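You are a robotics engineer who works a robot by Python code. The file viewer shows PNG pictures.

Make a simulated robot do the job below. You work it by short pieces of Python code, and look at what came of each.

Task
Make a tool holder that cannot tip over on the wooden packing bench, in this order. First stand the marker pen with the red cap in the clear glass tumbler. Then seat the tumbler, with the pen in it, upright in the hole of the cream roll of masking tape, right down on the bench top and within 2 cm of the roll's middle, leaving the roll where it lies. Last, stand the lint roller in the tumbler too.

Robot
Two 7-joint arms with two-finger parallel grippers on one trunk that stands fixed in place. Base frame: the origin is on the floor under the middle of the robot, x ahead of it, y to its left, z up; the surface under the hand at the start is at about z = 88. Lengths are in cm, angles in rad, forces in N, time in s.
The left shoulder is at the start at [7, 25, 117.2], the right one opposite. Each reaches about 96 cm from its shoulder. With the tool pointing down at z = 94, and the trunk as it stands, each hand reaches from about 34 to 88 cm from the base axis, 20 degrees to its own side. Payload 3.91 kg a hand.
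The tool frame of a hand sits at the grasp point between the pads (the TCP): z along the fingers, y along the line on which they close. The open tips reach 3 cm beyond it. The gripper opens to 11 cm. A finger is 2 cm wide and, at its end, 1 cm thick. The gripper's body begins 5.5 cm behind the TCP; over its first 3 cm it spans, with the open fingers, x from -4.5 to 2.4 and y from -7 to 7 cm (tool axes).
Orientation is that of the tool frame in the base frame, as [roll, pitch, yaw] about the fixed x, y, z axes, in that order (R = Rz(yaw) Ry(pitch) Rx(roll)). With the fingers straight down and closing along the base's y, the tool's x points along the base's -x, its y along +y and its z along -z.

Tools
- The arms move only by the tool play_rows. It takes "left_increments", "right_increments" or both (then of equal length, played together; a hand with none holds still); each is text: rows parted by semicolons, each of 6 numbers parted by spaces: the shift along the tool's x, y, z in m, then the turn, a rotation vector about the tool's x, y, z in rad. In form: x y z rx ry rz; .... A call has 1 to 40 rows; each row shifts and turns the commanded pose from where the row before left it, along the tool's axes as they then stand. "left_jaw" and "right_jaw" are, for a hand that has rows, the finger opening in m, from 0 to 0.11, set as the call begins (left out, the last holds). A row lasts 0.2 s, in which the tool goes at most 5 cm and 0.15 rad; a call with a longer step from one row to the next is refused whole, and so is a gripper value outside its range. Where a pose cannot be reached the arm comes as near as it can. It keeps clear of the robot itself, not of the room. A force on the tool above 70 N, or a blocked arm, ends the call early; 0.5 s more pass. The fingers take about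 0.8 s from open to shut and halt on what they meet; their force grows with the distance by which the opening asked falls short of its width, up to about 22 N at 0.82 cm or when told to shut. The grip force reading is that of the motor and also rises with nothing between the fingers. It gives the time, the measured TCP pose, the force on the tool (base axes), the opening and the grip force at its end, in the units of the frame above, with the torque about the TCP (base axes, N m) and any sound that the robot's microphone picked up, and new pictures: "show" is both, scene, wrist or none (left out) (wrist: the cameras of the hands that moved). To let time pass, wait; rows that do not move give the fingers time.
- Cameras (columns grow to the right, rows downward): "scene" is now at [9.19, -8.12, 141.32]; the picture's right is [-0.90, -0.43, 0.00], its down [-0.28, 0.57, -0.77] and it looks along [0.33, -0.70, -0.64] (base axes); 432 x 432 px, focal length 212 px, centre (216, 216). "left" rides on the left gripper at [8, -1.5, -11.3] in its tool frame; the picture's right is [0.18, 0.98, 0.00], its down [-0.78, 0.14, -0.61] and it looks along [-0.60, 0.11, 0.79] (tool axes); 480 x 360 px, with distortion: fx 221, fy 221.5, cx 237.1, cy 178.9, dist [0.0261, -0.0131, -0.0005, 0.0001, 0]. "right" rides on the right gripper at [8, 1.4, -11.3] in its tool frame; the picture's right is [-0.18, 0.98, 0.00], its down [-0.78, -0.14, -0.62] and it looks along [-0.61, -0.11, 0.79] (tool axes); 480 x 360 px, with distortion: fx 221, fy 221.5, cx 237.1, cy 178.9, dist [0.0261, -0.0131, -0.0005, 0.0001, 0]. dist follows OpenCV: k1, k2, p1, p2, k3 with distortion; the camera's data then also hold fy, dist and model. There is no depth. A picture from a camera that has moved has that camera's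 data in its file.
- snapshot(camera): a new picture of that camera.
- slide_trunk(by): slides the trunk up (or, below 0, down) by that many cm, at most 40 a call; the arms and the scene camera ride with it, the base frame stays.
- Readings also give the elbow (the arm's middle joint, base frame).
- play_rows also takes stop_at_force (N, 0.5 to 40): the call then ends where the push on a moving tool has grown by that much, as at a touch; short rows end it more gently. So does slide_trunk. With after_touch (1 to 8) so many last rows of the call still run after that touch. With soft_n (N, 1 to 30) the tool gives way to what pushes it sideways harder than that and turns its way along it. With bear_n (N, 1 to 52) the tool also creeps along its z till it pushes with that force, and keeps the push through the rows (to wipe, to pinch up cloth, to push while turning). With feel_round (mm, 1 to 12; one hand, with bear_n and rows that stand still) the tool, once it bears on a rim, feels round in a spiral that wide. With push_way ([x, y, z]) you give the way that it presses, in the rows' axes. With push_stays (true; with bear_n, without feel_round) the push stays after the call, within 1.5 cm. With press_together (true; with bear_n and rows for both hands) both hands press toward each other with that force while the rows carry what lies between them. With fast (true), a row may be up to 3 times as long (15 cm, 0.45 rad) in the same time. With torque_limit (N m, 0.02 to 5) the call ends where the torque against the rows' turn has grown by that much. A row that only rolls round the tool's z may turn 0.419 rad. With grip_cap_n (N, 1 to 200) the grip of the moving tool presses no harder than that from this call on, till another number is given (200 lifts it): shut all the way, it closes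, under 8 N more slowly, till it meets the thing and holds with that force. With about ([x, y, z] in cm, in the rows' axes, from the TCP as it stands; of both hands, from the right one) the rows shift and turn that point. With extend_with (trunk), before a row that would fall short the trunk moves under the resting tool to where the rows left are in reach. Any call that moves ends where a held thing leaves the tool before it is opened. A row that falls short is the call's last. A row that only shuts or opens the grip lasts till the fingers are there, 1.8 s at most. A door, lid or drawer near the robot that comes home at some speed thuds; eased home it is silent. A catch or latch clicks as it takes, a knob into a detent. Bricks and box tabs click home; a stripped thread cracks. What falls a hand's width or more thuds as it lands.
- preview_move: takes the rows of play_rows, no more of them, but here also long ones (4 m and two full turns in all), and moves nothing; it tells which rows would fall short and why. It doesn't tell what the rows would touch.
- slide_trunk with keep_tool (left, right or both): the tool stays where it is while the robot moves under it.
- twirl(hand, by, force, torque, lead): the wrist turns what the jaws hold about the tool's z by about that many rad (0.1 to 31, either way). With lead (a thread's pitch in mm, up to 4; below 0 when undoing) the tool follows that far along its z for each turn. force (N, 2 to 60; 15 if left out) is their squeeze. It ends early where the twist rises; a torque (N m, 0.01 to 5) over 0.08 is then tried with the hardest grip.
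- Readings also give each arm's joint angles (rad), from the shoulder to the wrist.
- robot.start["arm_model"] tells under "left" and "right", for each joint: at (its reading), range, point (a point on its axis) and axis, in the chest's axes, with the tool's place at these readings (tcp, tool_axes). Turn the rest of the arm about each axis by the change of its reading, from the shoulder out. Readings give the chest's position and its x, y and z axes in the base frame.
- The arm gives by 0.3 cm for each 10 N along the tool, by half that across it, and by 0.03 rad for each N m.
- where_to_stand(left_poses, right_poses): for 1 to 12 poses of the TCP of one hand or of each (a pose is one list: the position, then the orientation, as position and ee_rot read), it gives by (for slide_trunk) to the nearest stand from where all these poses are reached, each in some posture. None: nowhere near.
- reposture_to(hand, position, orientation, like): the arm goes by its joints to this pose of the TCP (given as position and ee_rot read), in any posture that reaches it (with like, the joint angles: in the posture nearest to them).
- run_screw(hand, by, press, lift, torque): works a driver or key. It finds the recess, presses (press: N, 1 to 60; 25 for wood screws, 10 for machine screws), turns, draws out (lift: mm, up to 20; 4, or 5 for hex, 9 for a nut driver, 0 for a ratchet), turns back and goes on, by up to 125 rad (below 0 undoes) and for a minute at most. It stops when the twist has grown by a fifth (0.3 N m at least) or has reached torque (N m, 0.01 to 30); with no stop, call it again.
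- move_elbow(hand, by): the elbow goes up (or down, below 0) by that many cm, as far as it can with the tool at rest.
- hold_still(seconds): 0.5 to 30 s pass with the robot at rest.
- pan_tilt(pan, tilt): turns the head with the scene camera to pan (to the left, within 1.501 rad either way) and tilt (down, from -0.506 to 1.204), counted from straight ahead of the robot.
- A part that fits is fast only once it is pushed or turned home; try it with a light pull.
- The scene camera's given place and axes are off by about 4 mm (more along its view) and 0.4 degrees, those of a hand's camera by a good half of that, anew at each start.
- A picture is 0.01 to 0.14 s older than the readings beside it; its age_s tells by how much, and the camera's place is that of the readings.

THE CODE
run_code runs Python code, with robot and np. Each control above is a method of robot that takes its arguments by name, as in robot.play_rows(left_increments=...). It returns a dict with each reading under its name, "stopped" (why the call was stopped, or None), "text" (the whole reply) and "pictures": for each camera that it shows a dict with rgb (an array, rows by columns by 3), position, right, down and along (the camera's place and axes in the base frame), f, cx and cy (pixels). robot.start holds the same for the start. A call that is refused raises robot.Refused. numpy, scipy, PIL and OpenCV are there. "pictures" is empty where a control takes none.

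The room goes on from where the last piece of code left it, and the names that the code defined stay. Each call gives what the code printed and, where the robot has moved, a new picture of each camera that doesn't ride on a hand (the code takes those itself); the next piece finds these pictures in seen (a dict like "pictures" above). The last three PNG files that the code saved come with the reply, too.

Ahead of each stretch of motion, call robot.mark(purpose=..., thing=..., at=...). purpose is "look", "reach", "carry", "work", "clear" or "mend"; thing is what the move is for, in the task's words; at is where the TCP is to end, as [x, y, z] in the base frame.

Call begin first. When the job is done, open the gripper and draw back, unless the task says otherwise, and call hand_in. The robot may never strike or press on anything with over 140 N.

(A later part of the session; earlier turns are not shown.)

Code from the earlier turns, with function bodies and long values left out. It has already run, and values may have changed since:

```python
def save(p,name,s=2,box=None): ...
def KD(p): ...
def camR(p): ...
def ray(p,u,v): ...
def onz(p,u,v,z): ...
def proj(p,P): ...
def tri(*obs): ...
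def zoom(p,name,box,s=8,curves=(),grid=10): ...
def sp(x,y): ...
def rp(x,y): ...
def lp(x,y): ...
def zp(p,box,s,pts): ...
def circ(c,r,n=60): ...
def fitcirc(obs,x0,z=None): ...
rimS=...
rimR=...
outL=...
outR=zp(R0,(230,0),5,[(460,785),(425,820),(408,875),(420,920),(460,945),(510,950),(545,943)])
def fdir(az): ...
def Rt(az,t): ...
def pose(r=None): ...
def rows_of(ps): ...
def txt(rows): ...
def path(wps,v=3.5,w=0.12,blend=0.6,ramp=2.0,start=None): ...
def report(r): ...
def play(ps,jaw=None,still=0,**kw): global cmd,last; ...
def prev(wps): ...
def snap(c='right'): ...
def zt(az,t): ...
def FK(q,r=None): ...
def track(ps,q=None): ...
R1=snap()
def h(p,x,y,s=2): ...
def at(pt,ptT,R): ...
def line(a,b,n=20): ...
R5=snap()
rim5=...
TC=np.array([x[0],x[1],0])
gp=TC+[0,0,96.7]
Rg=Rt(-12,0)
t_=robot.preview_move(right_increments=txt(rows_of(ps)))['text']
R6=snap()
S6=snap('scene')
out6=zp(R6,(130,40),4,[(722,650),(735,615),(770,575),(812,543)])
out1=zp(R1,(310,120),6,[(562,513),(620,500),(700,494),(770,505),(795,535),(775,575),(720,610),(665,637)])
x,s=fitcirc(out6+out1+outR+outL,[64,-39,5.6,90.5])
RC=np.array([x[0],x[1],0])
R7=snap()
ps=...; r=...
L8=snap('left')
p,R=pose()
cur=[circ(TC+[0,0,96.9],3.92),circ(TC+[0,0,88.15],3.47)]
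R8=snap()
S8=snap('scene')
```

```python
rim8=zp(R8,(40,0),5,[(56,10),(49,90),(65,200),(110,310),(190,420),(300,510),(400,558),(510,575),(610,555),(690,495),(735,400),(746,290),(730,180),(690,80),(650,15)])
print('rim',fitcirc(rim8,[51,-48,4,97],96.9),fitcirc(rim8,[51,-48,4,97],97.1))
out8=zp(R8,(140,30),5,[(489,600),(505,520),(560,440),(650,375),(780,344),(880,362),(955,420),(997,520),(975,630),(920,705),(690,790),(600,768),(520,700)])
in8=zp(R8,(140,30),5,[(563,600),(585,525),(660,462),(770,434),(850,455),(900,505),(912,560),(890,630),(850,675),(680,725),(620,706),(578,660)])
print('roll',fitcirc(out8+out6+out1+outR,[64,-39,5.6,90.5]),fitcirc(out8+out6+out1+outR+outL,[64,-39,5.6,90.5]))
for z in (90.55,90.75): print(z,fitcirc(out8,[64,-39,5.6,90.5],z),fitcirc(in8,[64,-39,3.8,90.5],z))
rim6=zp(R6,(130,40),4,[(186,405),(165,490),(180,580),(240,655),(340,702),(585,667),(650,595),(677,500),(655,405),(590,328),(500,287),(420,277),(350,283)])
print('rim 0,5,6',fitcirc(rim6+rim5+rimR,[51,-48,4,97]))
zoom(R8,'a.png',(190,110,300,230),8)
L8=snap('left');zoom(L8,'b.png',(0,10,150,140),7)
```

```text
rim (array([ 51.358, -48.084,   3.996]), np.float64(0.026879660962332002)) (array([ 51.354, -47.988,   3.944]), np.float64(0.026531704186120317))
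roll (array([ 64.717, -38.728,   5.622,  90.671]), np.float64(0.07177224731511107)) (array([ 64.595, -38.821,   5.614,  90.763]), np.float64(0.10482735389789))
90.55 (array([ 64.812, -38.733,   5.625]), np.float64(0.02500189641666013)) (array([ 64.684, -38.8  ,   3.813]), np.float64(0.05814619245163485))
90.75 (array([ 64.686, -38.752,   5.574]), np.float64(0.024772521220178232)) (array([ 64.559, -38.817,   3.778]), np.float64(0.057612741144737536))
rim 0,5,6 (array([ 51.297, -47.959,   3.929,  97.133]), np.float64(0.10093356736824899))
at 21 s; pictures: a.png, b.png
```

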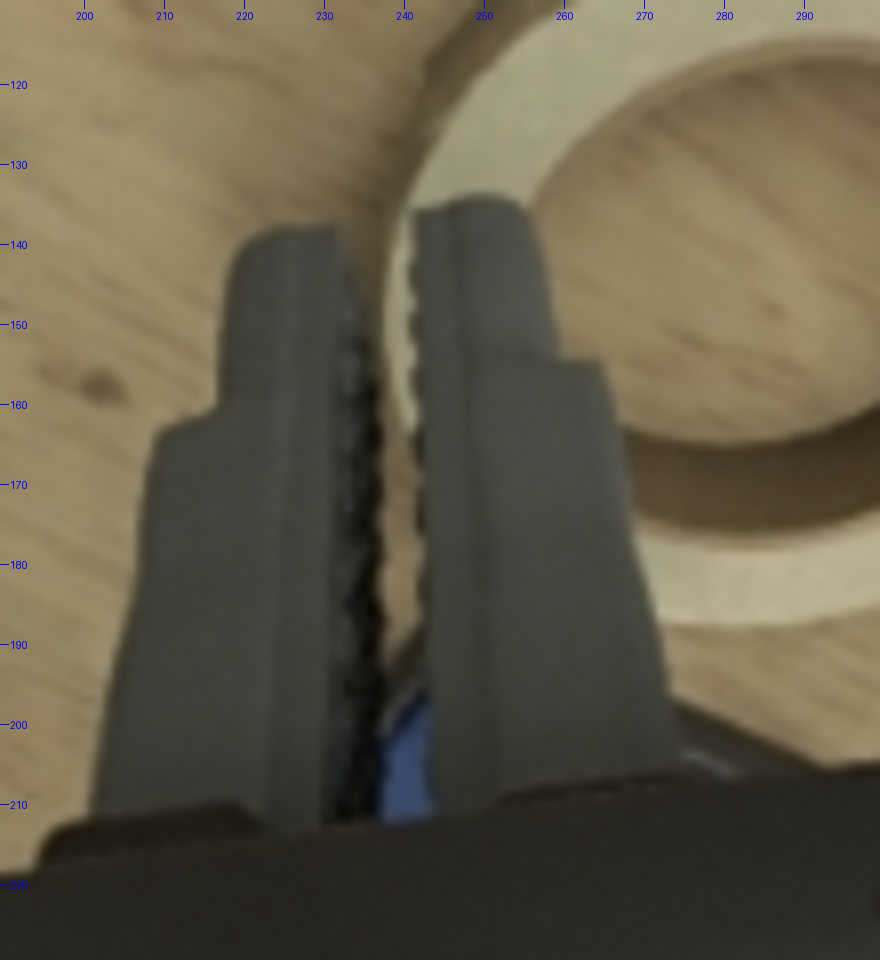

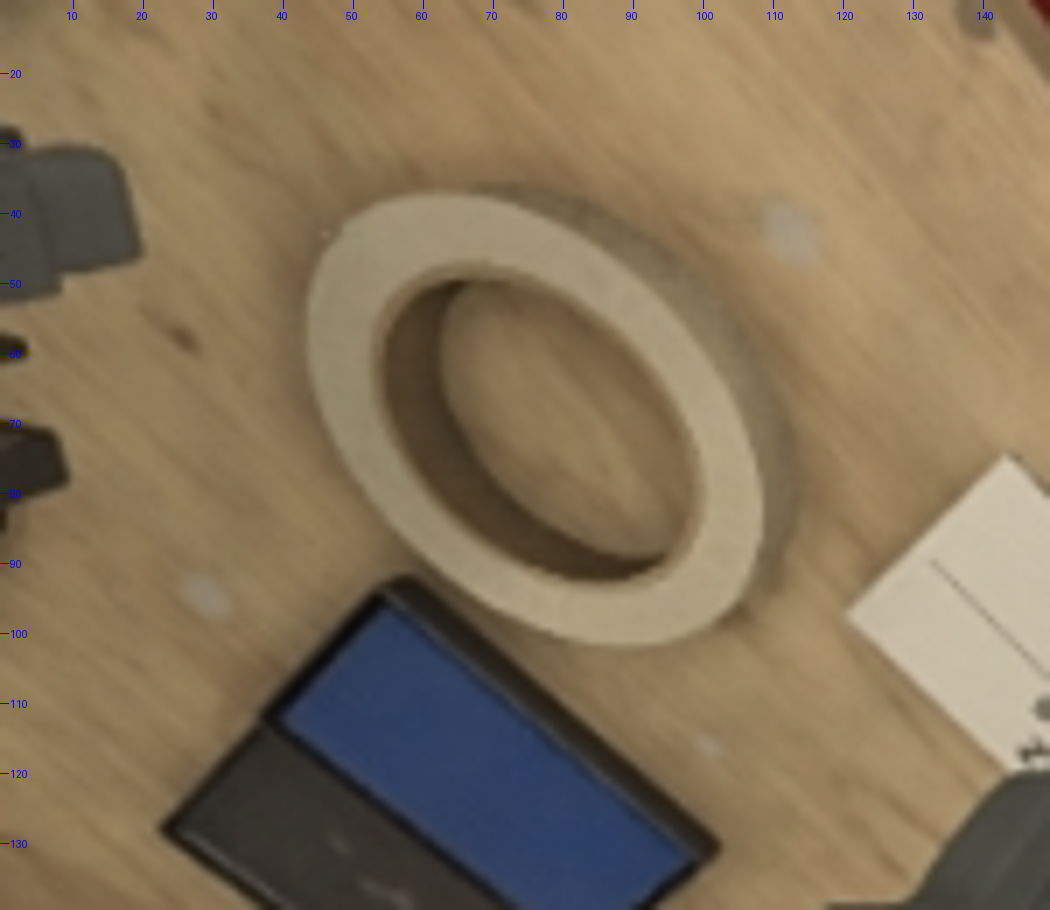

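```python
TC=np.array([51.36,-47.95,0]);RC=np.array([64.7,-38.76,0])
gp=TC+[0,0,95.7];Rg=Rt(-10,0)
ps=path([(TC+[0,0,101.6],Rg),(gp,Rg)],v=[1.9,1.7],blend=0.5)
for a,b in ps: print(a,b.T@(a-TC))
robot.mark(purpose='mend',thing='clear glass tumbler',at=gp.tolist())
r=play(ps,jaw=11,grip_cap_n=200,still=2)
R9=snap()
if not r['stopped'] and abs(r['right_wrist_force'][2])<3:
    r=play([pose()],jaw=6.5,still=4)
R10=snap()
cur=[circ(TC+[0,0,97.1],3.93),circ(TC+[0,0,88.15],3.5)]
zoom(R9,'a.png',(130,40,380,240),4,cur);zoom(R10,'b.png',(130,40,380,240),4,cur)
```

```text
[ 58.81 -42.95 100.94] [  -6.883    5.068 -100.977]
[ 58.6   -43.091 100.959] [  -6.676    4.941 -100.993]
[ 57.375 -43.913 101.067] [  -5.485    4.185 -101.091]
[ 55.941 -44.876 101.194] [  -4.12     3.256 -101.208]
[ 54.506 -45.838 101.321] [  -2.79     2.284 -101.328]
[ 53.076 -46.798 101.444] [  -1.499    1.271 -101.446]
[ 51.832 -47.633 101.348] [  -0.407    0.356 -101.348]
[ 51.385 -47.933 100.321] [  -0.021    0.019 -100.321]
[ 51.36 -47.95  98.8 ] [ -0.    0.  -98.8]
[ 51.36 -47.95  97.25] [ -0.    -0.   -97.25]
[ 51.36  -47.95   95.927] [ -0.     -0.    -95.927]
[ 51.36 -47.95  95.7 ] [ -0.   -0.  -95.7]
t 23.7 stopped None pos [51.36, -47.99, 95.77] rot [-3.141, 0.005, 2.97] F [-0.1, 0.7, 0.9] T [0.01, -0.02, -0.01] w 10.99 g 0.0 q [-0.639, 2.065, 0.284, 1.857, 1.861, -1.079, 0.614] elbow [20.09, -60.04, 131.9]
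  > right joints allow a turn about the tool's z of: [2.793, -3.665]
  rows 13 err [ 0.   -0.04  0.07] [-0.083 -0.276  0.168]
t 25.1 stopped None pos [51.41, -48.0, 95.79] rot [3.139, 0.004, 2.969] F [0.9, -1.5, 1.1] T [0.07, -0.1, -0.07] w 7.92 g 22.6 q [-0.639, 2.063, 0.286, 1.855, 1.864, -1.08, 0.611] elbow [20.09, -60.04, 131.9]
  > right joints allow a turn about the tool's z of: [2.793, -3.665]
  rows 4 err [ 0.05 -0.01  0.02] [ 0.19   0.025 -0.056]
at 25 s; pictures: scene, a.png, b.png
```

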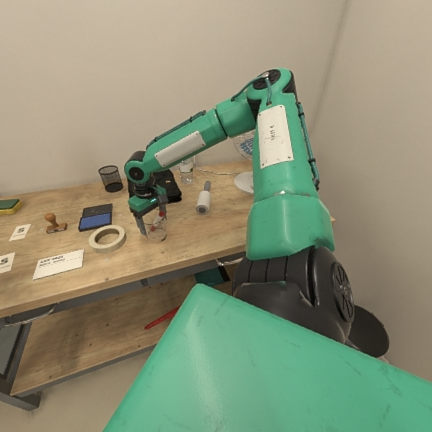

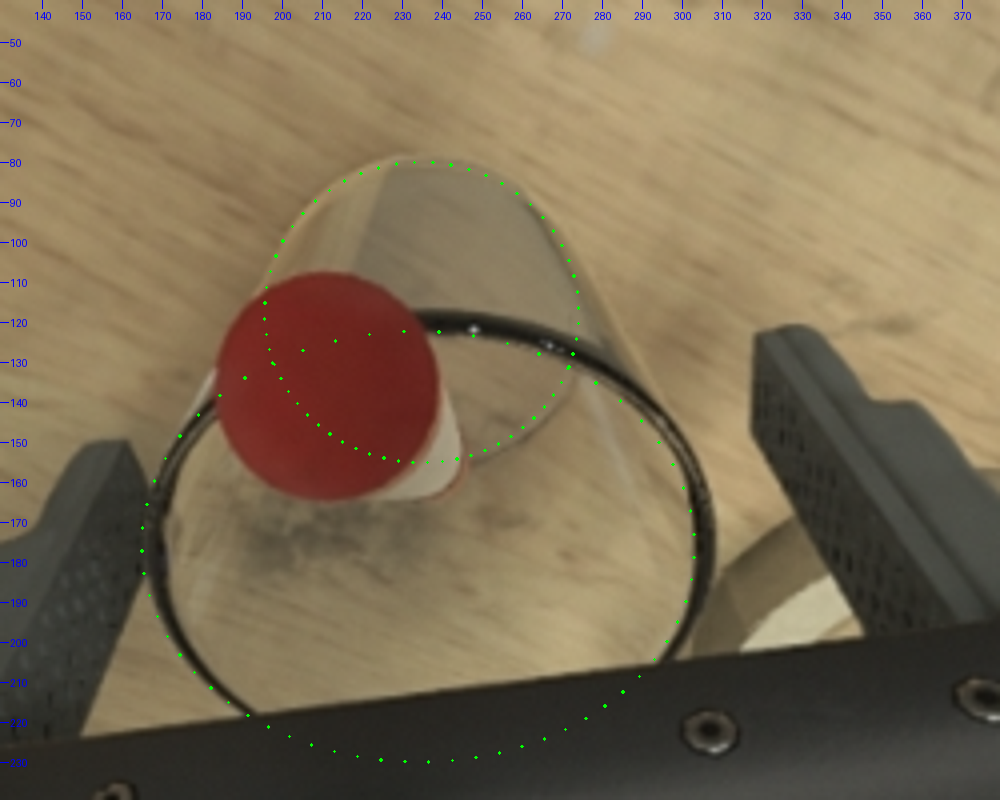

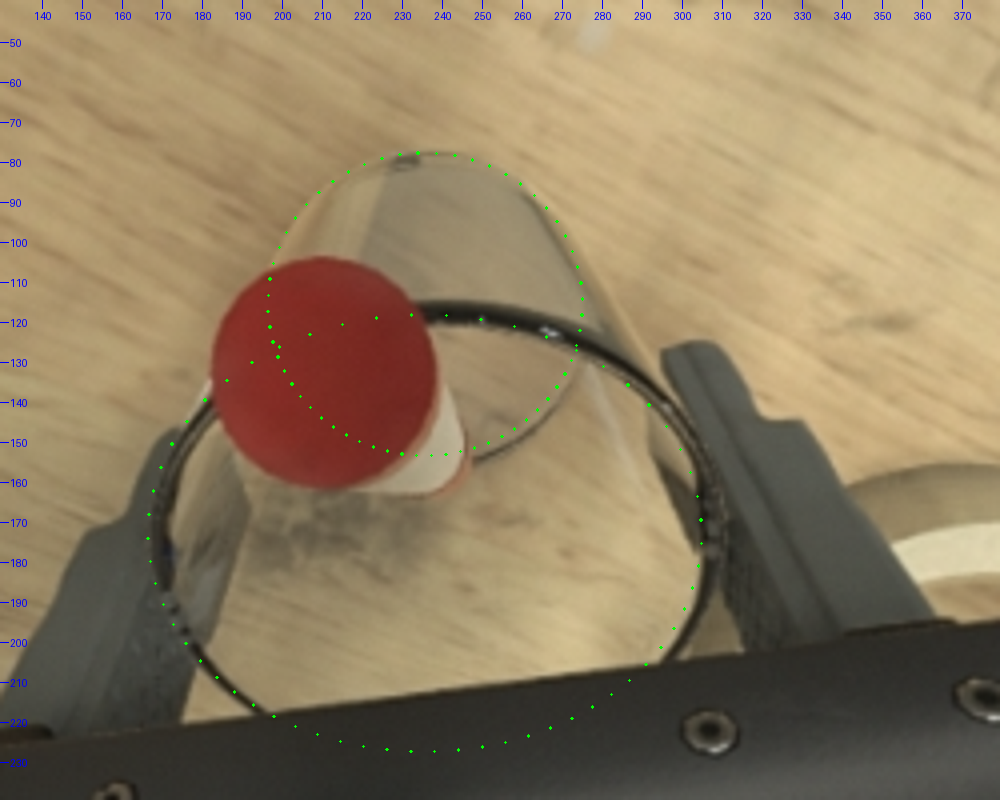

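```python
p,R=pose();pg=p.copy()
robot.mark(purpose='carry',thing='clear glass tumbler with the pen',at=(RC+[0,0,95.8]).tolist())
r=play(path([(p+[0,0,0.9],R)],v=0.4,ramp=1),still=4)
R11=snap();S11=snap('scene')
p,R=pose()
cur=[circ(TC+[0,0,97.1]+p-pg,3.93),circ(TC+[0,0,88.15]+p-pg,3.5)]
zoom(R11,'a.png',(130,40,380,240),4,cur);zoom(S11,'b.png',(110,170,200,255),10,cur)
```

```text
t 26.8 stopped None pos [51.31, -47.96, 96.59] rot [3.14, 0.002, 2.971] F [-0.1, 0.2, -2.5] T [0.03, 0.0, 0.02] w 7.92 g 22.2 q [-0.618, 2.061, 0.286, 1.855, 1.873, -1.101, 0.606] elbow [19.81, -59.92, 131.95]
  > right joints allow a turn about the tool's z of: [2.793, -3.665]
  rows 8 err [-0.1   0.04 -0.1 ] [-0.037  0.123  0.114]
at 27 s; pictures: scene, a.png, b.png
```

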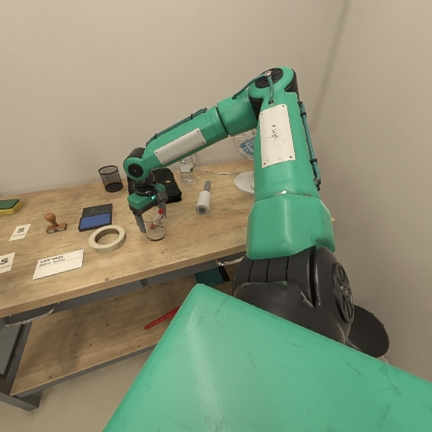

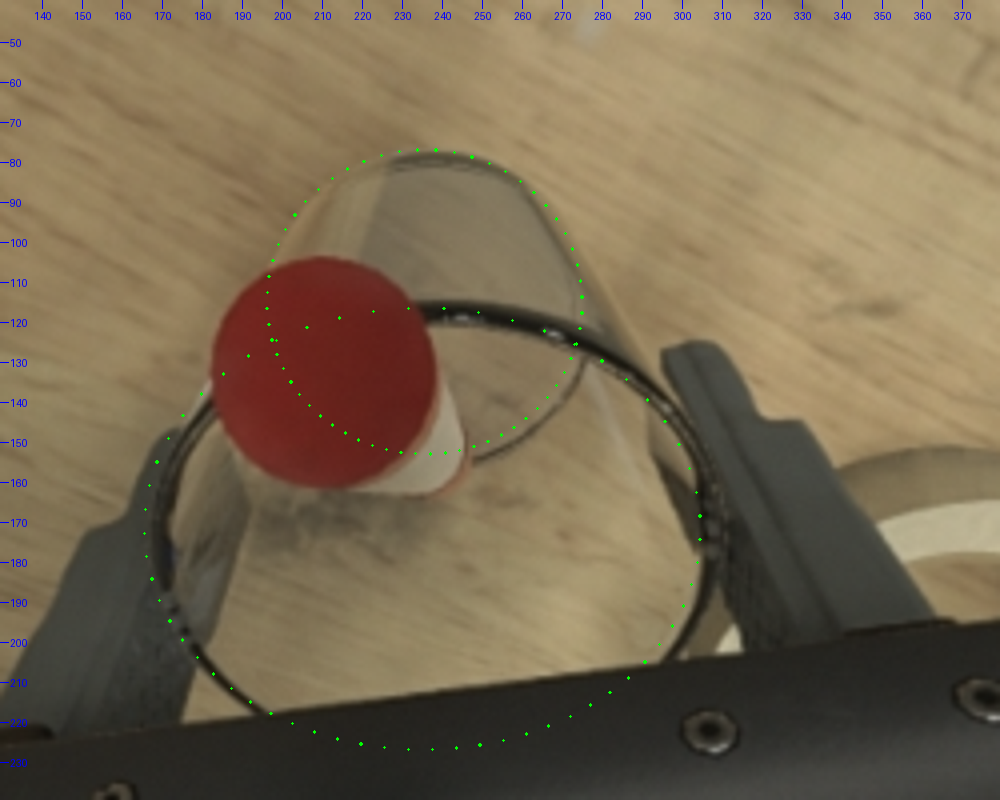

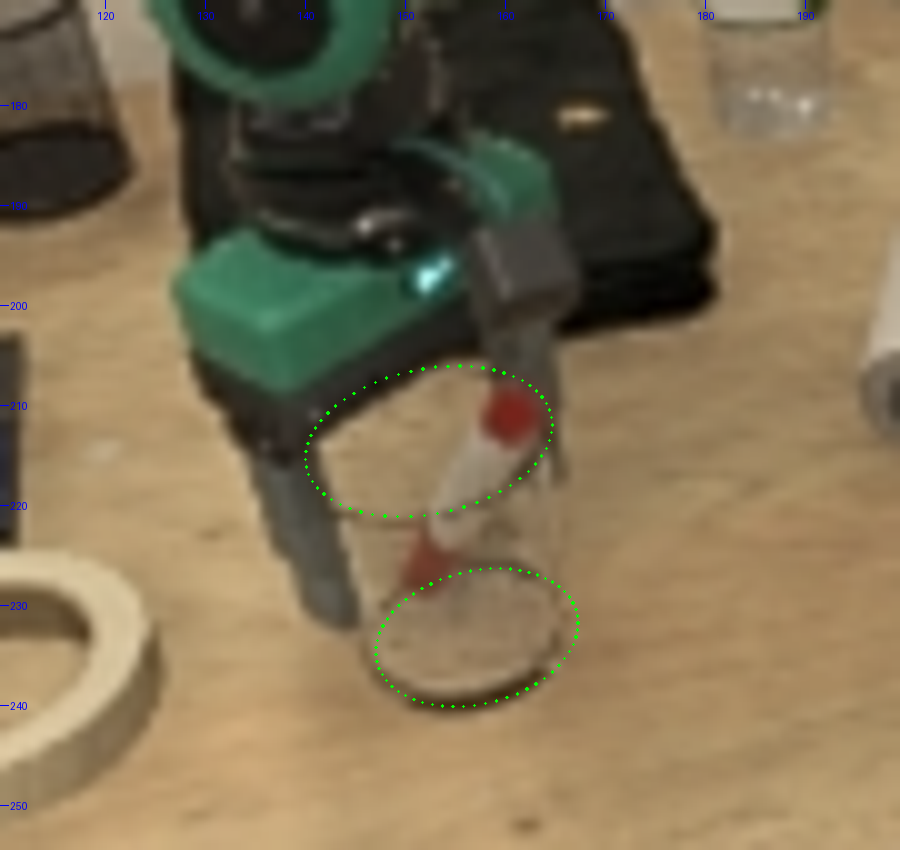

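```python
p,R=pose()
base11=zp(R11,(130,40),4,[(475,460),(520,442),(560,408),(583,362),(440,152),(390,157),(340,180),(305,218),(490,162),(530,190)])
xb,s=fitcirc(base11,[51,-48,3.5,89],88.15+p[2]-pg[2]);print('base',xb,s)
baseT=R.T@(np.array([xb[0],xb[1],88.15+p[2]-pg[2]])-p);print(baseT)
Rc=Rt(5,0)
ps=path([(pg+[0.6,0.4,3.6],R),at(RC+[0,0,91.35],baseT,Rc)],v=[0.9,1.5],blend=0.8,ramp=3)
r=play(ps)
R12=snap();S12=snap('scene');L12=snap('left')
p,R=pose();print(p+R@baseT)
cur=[circ(RC+[0,0,90.65],3.8),circ(RC+[0,0,90.65],5.6),circ(p+R@baseT,3.5)]
zoom(R12,'a.png',(140,30,340,230),5,cur);zoom(L12,'b.png',(0,10,150,140),7);zoom(S12,'c.png',(60,180,140,260),10)
```

```text
base [ 51.513 -47.833   3.635] 0.04368301573070191
[-0.163  0.148  7.641]
t 30.5 stopped None pos [64.7, -38.96, 98.82] rot [-3.138, 0.001, -3.059] F [-0.3, -0.6, -3.8] T [0.01, -0.05, -0.03] w 7.92 g 22.5 q [-0.949, 2.407, 0.585, 1.515, 2.096, -1.115, 0.347] elbow [32.57, -51.15, 133.62]
  > right joints allow a turn about the tool's z of: [2.793, -3.316]
  rows 17 err [ 0.15  -0.039 -0.171] [-0.2   -0.075 -0.268]
[ 64.86  -38.826  91.179]
at 31 s; pictures: scene, a.png, b.png, c.png
```

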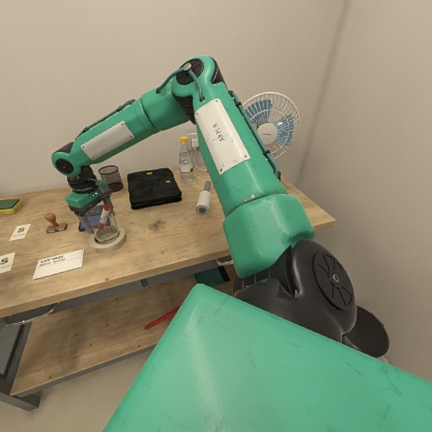

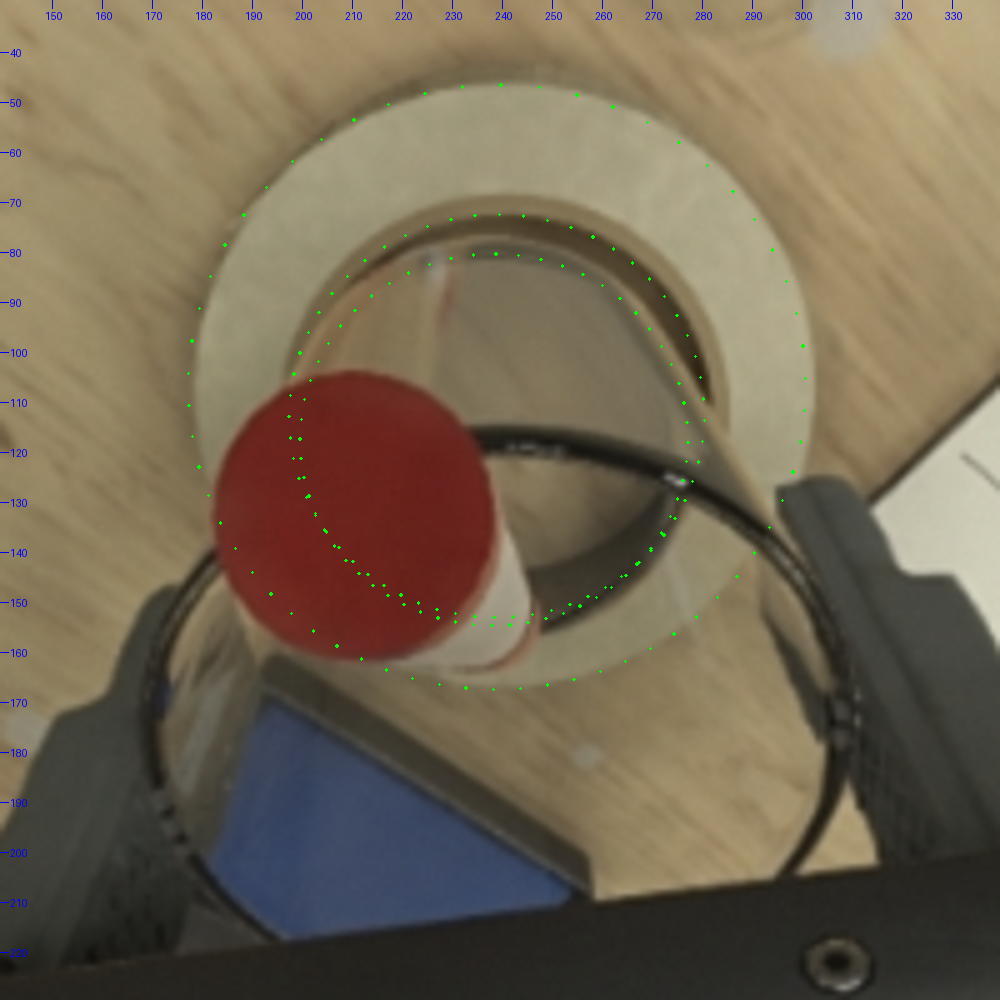

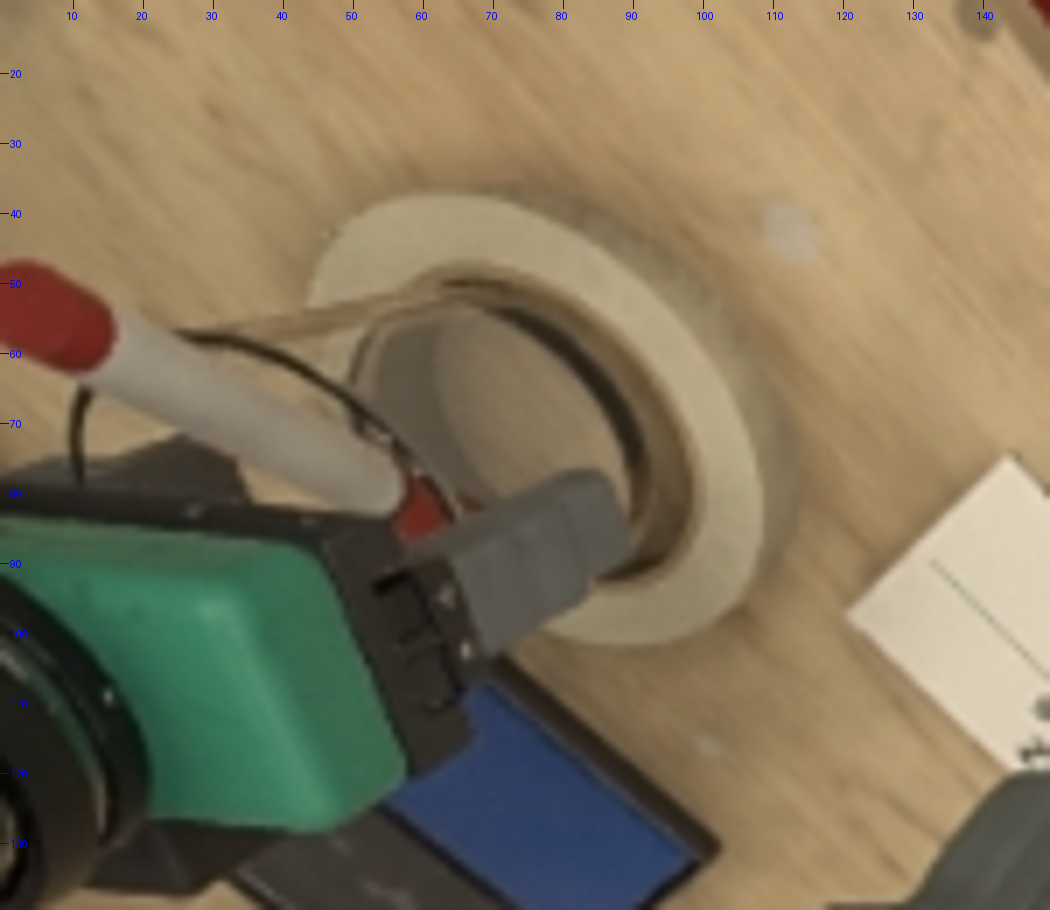

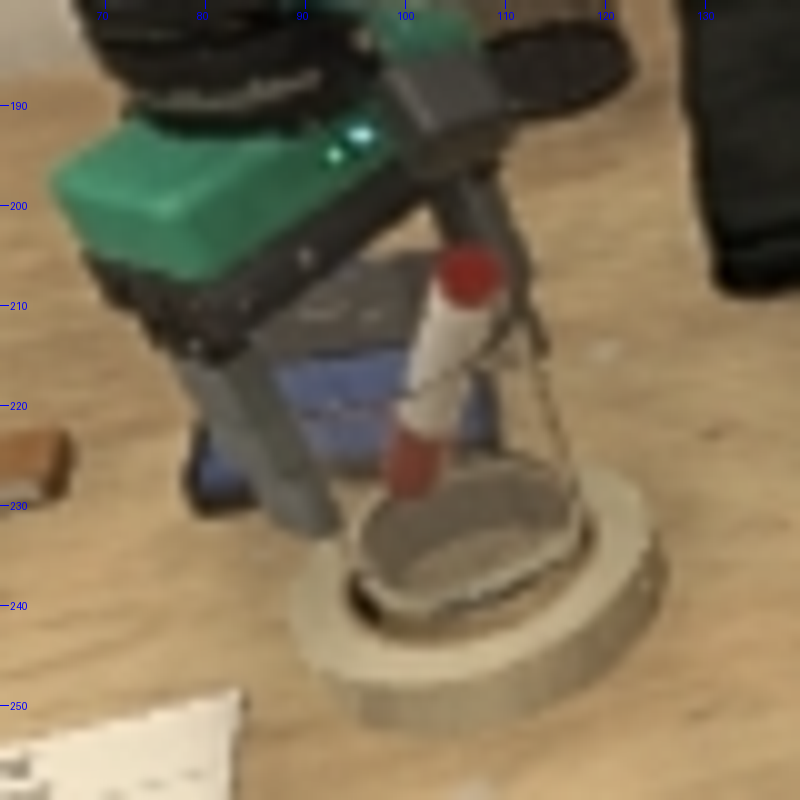

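```python
p,R=pose();zb=(p+R@baseT)[2]
out12=zp(R12,(140,30),5,[(213,490),(195,390),(208,290),(260,195),(350,122),(430,91),(510,83),(600,98),(700,150),(775,240),(812,350),(808,455),(700,622),(600,672),(500,688)])
in12=zp(R12,(140,30),5,[(345,282),(400,238),(450,219),(510,213),(580,227),(650,272),(695,335),(712,400),(660,545),(610,600),(545,632)])
base12=zp(R12,(140,30),5,[(297,365),(335,300),(400,255),(450,239),(500,235),(570,248),(630,284),(675,340),(697,395)])
print(fitcirc(out12,[64,-39,5.6,0],90.65),fitcirc(in12,[64,-39,3.8,0],90.65),fitcirc(base12+[(R12,u,v) for _,u,v in base11[:4]],[64,-39,3.6,0],zb),fitcirc(base12,[64,-39,3.6,0],zb),p+R@baseT)
print(fitcirc(out12+out8+outR+out6,[64,-39,5.6,90.6]))
zoom(R12,'a.png',(185,60,295,170),9)
```

```text
(array([ 64.686, -38.634,   5.619]), np.float64(0.030285713846231646)) (array([ 64.864, -38.772,   3.969]), np.float64(0.07814426987187312)) (array([ 64.77 , -38.871,   3.717]), np.float64(0.03432616047420537)) (array([ 64.824, -38.861,   3.761]), np.float64(0.012496398447622922)) [ 64.86  -38.826  91.179]
(array([ 64.748, -38.695,   5.63 ,  90.595]), np.float64(0.06811192374610152))
at 31 s; pictures: a.png
```

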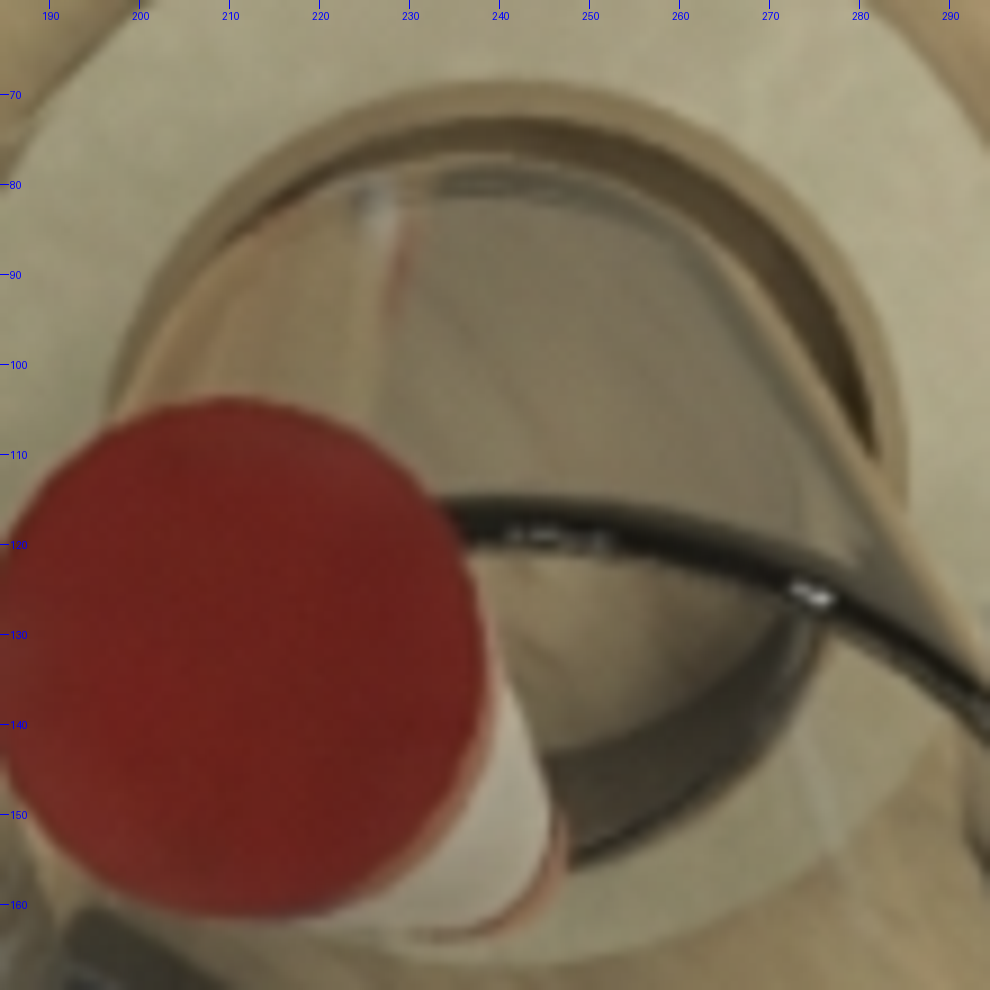

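```python
p,R=pose();d=np.array([-0.08,0.2,0])
ps=path([(p+d+[0,0,-0.25],R),(np.r_[(p+d)[:2],95.5],R)],v=[0.2,0.3],blend=0.3,ramp=1)
r=play(ps,stop_at_force=4.0)
R13=snap();S13=snap('scene');L13=snap('left')
p,R=pose();print(p+R@baseT)
zoom(R13,'a.png',(140,30,340,230),5);zoom(L13,'b.png',(0,10,150,140),7);zoom(S13,'c.png',(60,180,140,260),10)
```

```text
t 33.4 stopped None pos [64.39, -38.73, 95.77] rot [-3.14, 0.001, -3.059] F [-0.7, 0.6, -2.1] T [0.04, -0.01, 0.01] w 7.92 g 21.7 q [-1.0, 2.412, 0.576, 1.52, 2.075, -1.058, 0.361] elbow [33.81, -50.85, 132.46]
  > right joints allow a turn about the tool's z of: [2.793, -3.316]
  rows 13 err [-0.23  0.03  0.27] [0.114 0.009 0.   ]
[ 64.549 -38.581  88.129]
at 33 s; pictures: scene, a.png, b.png, c.png
```

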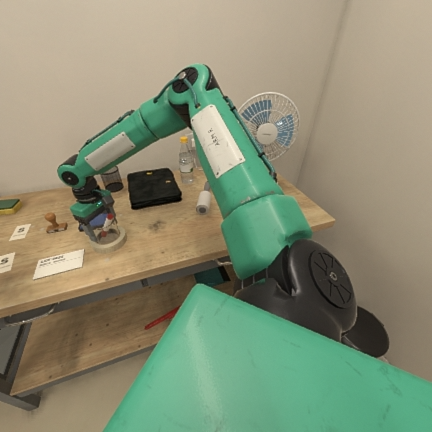

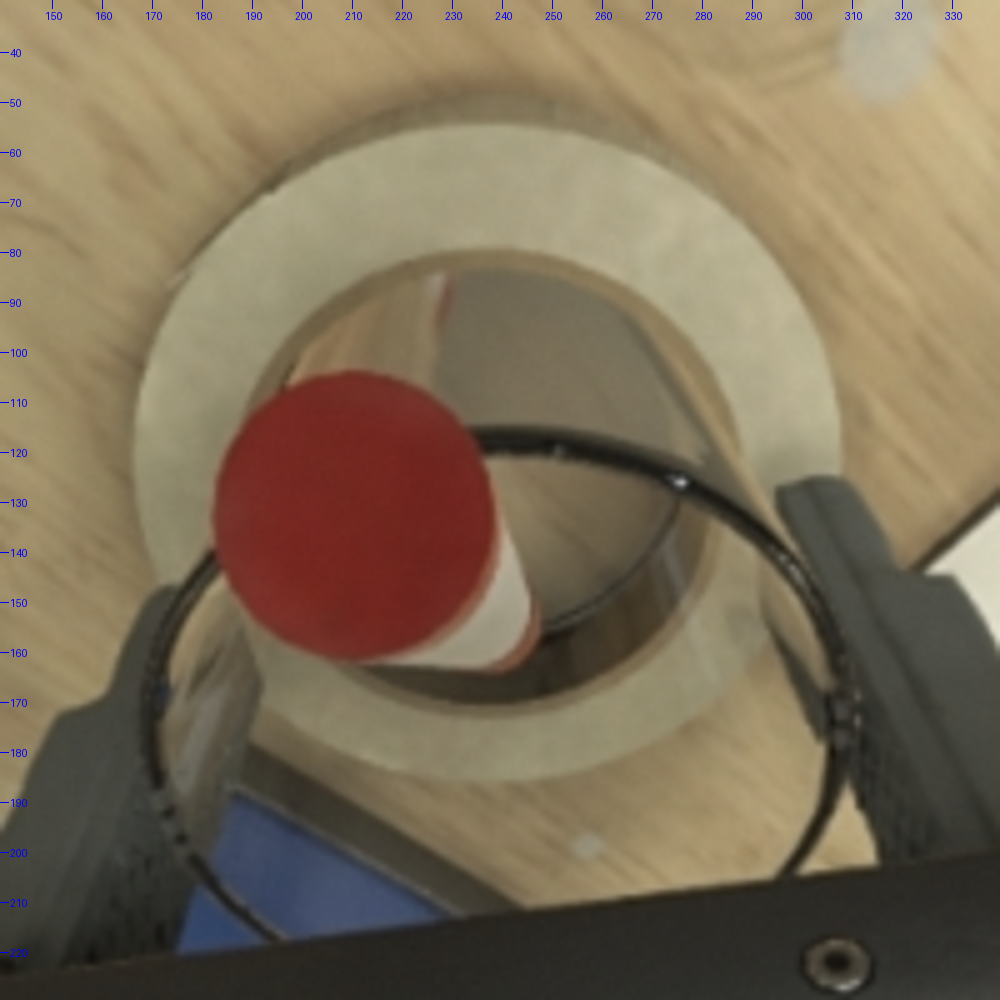

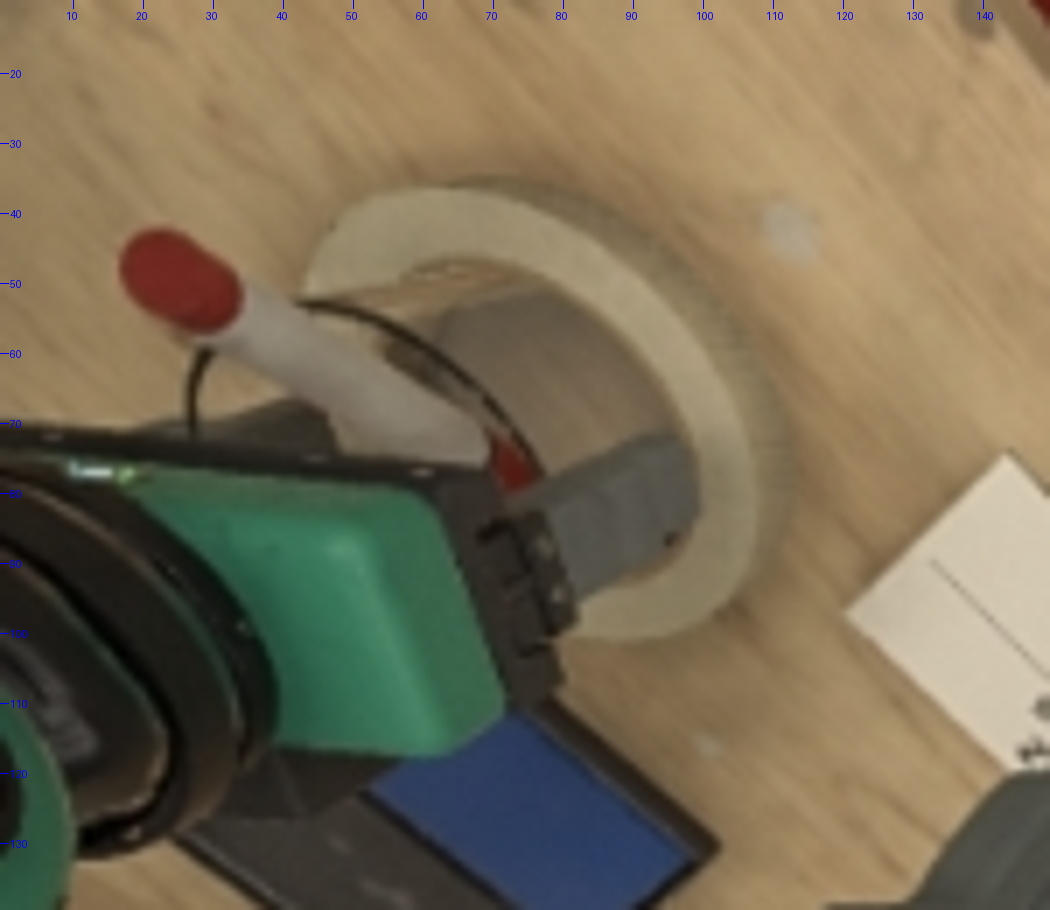

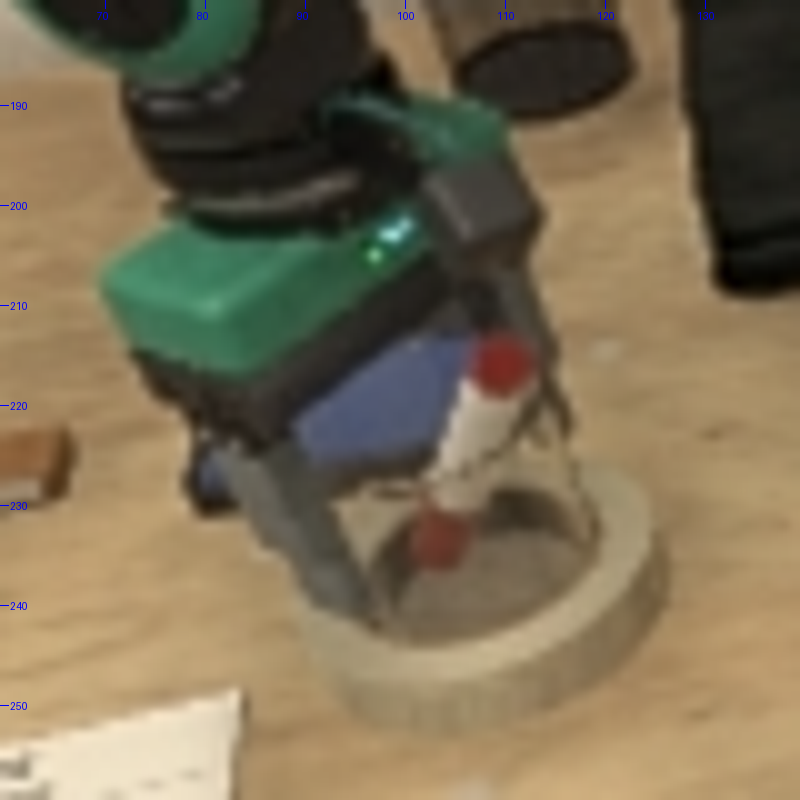

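```python
p,R=pose()
r=play(path([(p+[0,0,-0.35],R)],v=0.1,ramp=0),stop_at_force=5.0,still=2)
R14=snap();zoom(R14,'a.png',(140,30,340,230),5)
```

```text
t 34.8 stopped stopped in row 5 (right hand): the force on the tool changed by as much as was asked; the commanded pose now lies on the row's line, as far along as the tool got pos [64.41, -38.77, 95.75] rot [3.138, 0.002, -3.06] F [0.4, -0.8, -1.0] T [0.01, -0.1, 0.01] w 7.92 g 22.1 q [-1.002, 2.409, 0.579, 1.518, 2.079, -1.056, 0.358] elbow [33.65, -50.76, 132.22]
  > right joints allow a turn about the tool's z of: [2.793, -3.316]
  > stopped in row 5 (right hand): the force on the tool changed by as much as was asked; the commanded pose now lies on the row's line, as far along as the tool got
  rows 6 err [ 0.02 -0.04  0.33] [ 0.301 -0.033 -0.057]
at 35 s; pictures: scene, a.png
```

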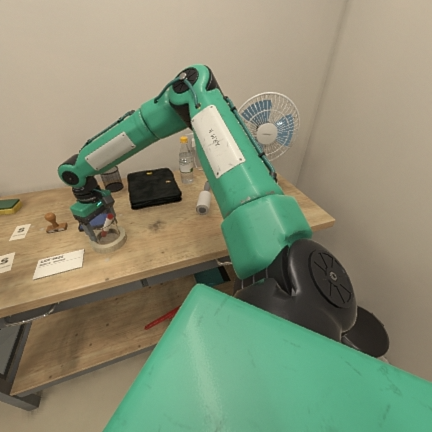

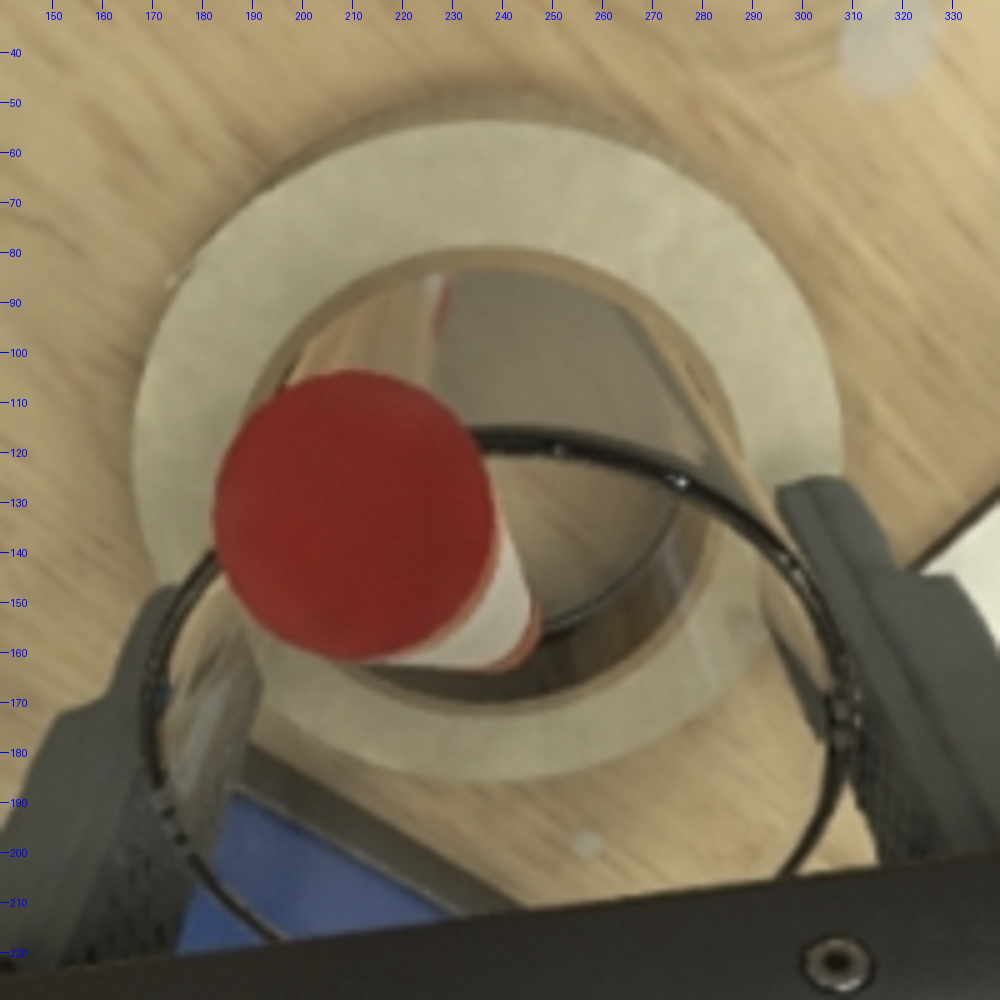

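```python
p,R=pose();p14=p.copy();TC2=p+R@baseT;TC2[2]=0
AZ=-68.55;dr=fdir(AZ);rollEnd=np.array([42.67,-65.54,90.7]);Rr=Rt(AZ,40)
gr=rollEnd+5.6*dr-1.1*Rr[:,2];print(gr)
ps=path([(p+[0,0,12],R),(p+[-8,-11,11.5],Rt(-22,12)),(gr+[0,0,7]-1.0*dr,Rr)],v=[2.8,3.6,3.6],w=0.125,blend=0.7)
for a,b in ps: print(a,[ (a+b@[0,s*5.7,3]-TC2).round(1) for s in (1,-1)])
t_=robot.preview_move(right_increments=txt(rows_of(ps+[(gr,Rr)])))['text'];print(t_)
if 'every row' in t_:
    robot.mark(purpose='clear',thing='clear glass tumbler',at=p.tolist())
    r=play([pose()],jaw=10.5,still=1)
    R15=snap()
    robot.mark(purpose='reach',thing='lint roller',at=gr.tolist())
    r=play(ps)
    R16=snap();S16=snap('scene');L16=snap('left')
    save(R16,'a.png',2);zoom(L16,'b.png',(0,10,150,140),7);zoom(S16,'c.png',(60,180,140,260),10)
```

```text
[ 44.459 -70.094  91.543]
[ 64.41 -38.77  95.75] [array([-0.6,  5.5, 92.8]), array([ 0.3, -5.9, 92.7])]
[ 64.41  -38.77   96.157] [array([-0.6,  5.5, 93.2]), array([ 0.3, -5.9, 93.1])]
[ 64.41 -38.77  98.53] [array([-0.6,  5.5, 95.6]), array([ 0.3, -5.9, 95.5])]
[ 64.41  -38.77  101.311] [array([-0.6,  5.5, 98.3]), array([ 0.3, -5.9, 98.3])]
[ 64.393 -38.793 104.067] [array([ -0.6,   5.5, 101.1]), array([  0.3,  -5.9, 101. ])]
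[ 64.115 -39.176 106.433] [array([ -0.8,   5.1, 103.4]), array([ -0.1,  -6.3, 103.4])]
[ 62.955 -40.771 107.486] [array([ -1.5,   3.5, 104.5]), array([ -1.5,  -7.9, 104.5])]
[ 61.122 -43.291 107.539] [array([ -2.6,   0.9, 104.5]), array([ -3.8, -10.4, 104.6])]
[ 59.178 -45.966 107.417] [array([ -3.7,  -1.9, 104.4]), array([ -6.3, -13.1, 104.5])]
[ 57.266 -48.633 107.178] [array([ -4.9,  -4.9, 104.2]), array([ -8.7, -15.6, 104.3])]
[ 55.492 -51.247 106.499] [array([ -6. ,  -7.9, 103.5]), array([-10.9, -18.2, 103.7])]
[ 53.842 -53.815 105.431] [array([ -7. , -10.9, 102.4]), array([-13. , -20.6, 102.8])]
[ 52.217 -56.373 104.285] [array([ -8.1, -14.1, 101.2]), array([-15.1, -23.1, 101.8])]
[ 50.592 -58.931 103.137] [array([ -9.2, -17.2, 100.1]), array([-17.1, -25.4, 100.7])]
[ 48.967 -61.489 101.988] [array([-10.4, -20.5,  99.1]), array([-19.1, -27.8,  99.6])]
[ 47.343 -64.047 100.84 ] [array([-11.7, -23.7,  98.1]), array([-21.2, -30. ,  98.5])]
[ 45.718 -66.605  99.691] [array([-13. , -27. ,  97.1]), array([-23.1, -32.3,  97.4])]
[ 44.332 -68.789  98.711] [array([-14.3, -29.8,  96.4]), array([-24.8, -34.1,  96.4])]
[ 44.094 -69.163  98.543] [array([-14.5, -30.3,  96.2]), array([-25.1, -34.5,  96.2])]
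every row is in reach
t 35.4 stopped None pos [64.5, -38.81, 95.63] rot [3.138, 0.002, -3.06] F [-0.1, 0.5, 0.2] T [0.05, 0.01, 0.01] w 10.48 g 0.1 q [-1.004, 2.407, 0.579, 1.518, 2.079, -1.056, 0.356] elbow [33.38, -51.01, 132.33]
  > right joints allow a turn about the tool's z of: [2.793, -3.316]
  rows 1 err [ 0.09 -0.04 -0.12] [0. 0. 0.]
t 39.4 stopped None pos [44.29, -69.15, 98.47] rot [-3.139, 0.704, 1.952] F [1.2, -0.6, 0.4] T [0.03, -0.01, -0.02] w 10.48 g 0.1 q [0.072, 1.965, -0.52, 1.965, 0.988, -1.066, 1.829] elbow [7.89, -62.04, 131.74]
  > right joints allow a turn about the tool's z of: [1.222, -5.411]
  rows 18 err [ 0.196  0.013 -0.073] [-0.354 -0.019  0.296]
at 39 s; pictures: scene, a.png, b.png, c.png
```

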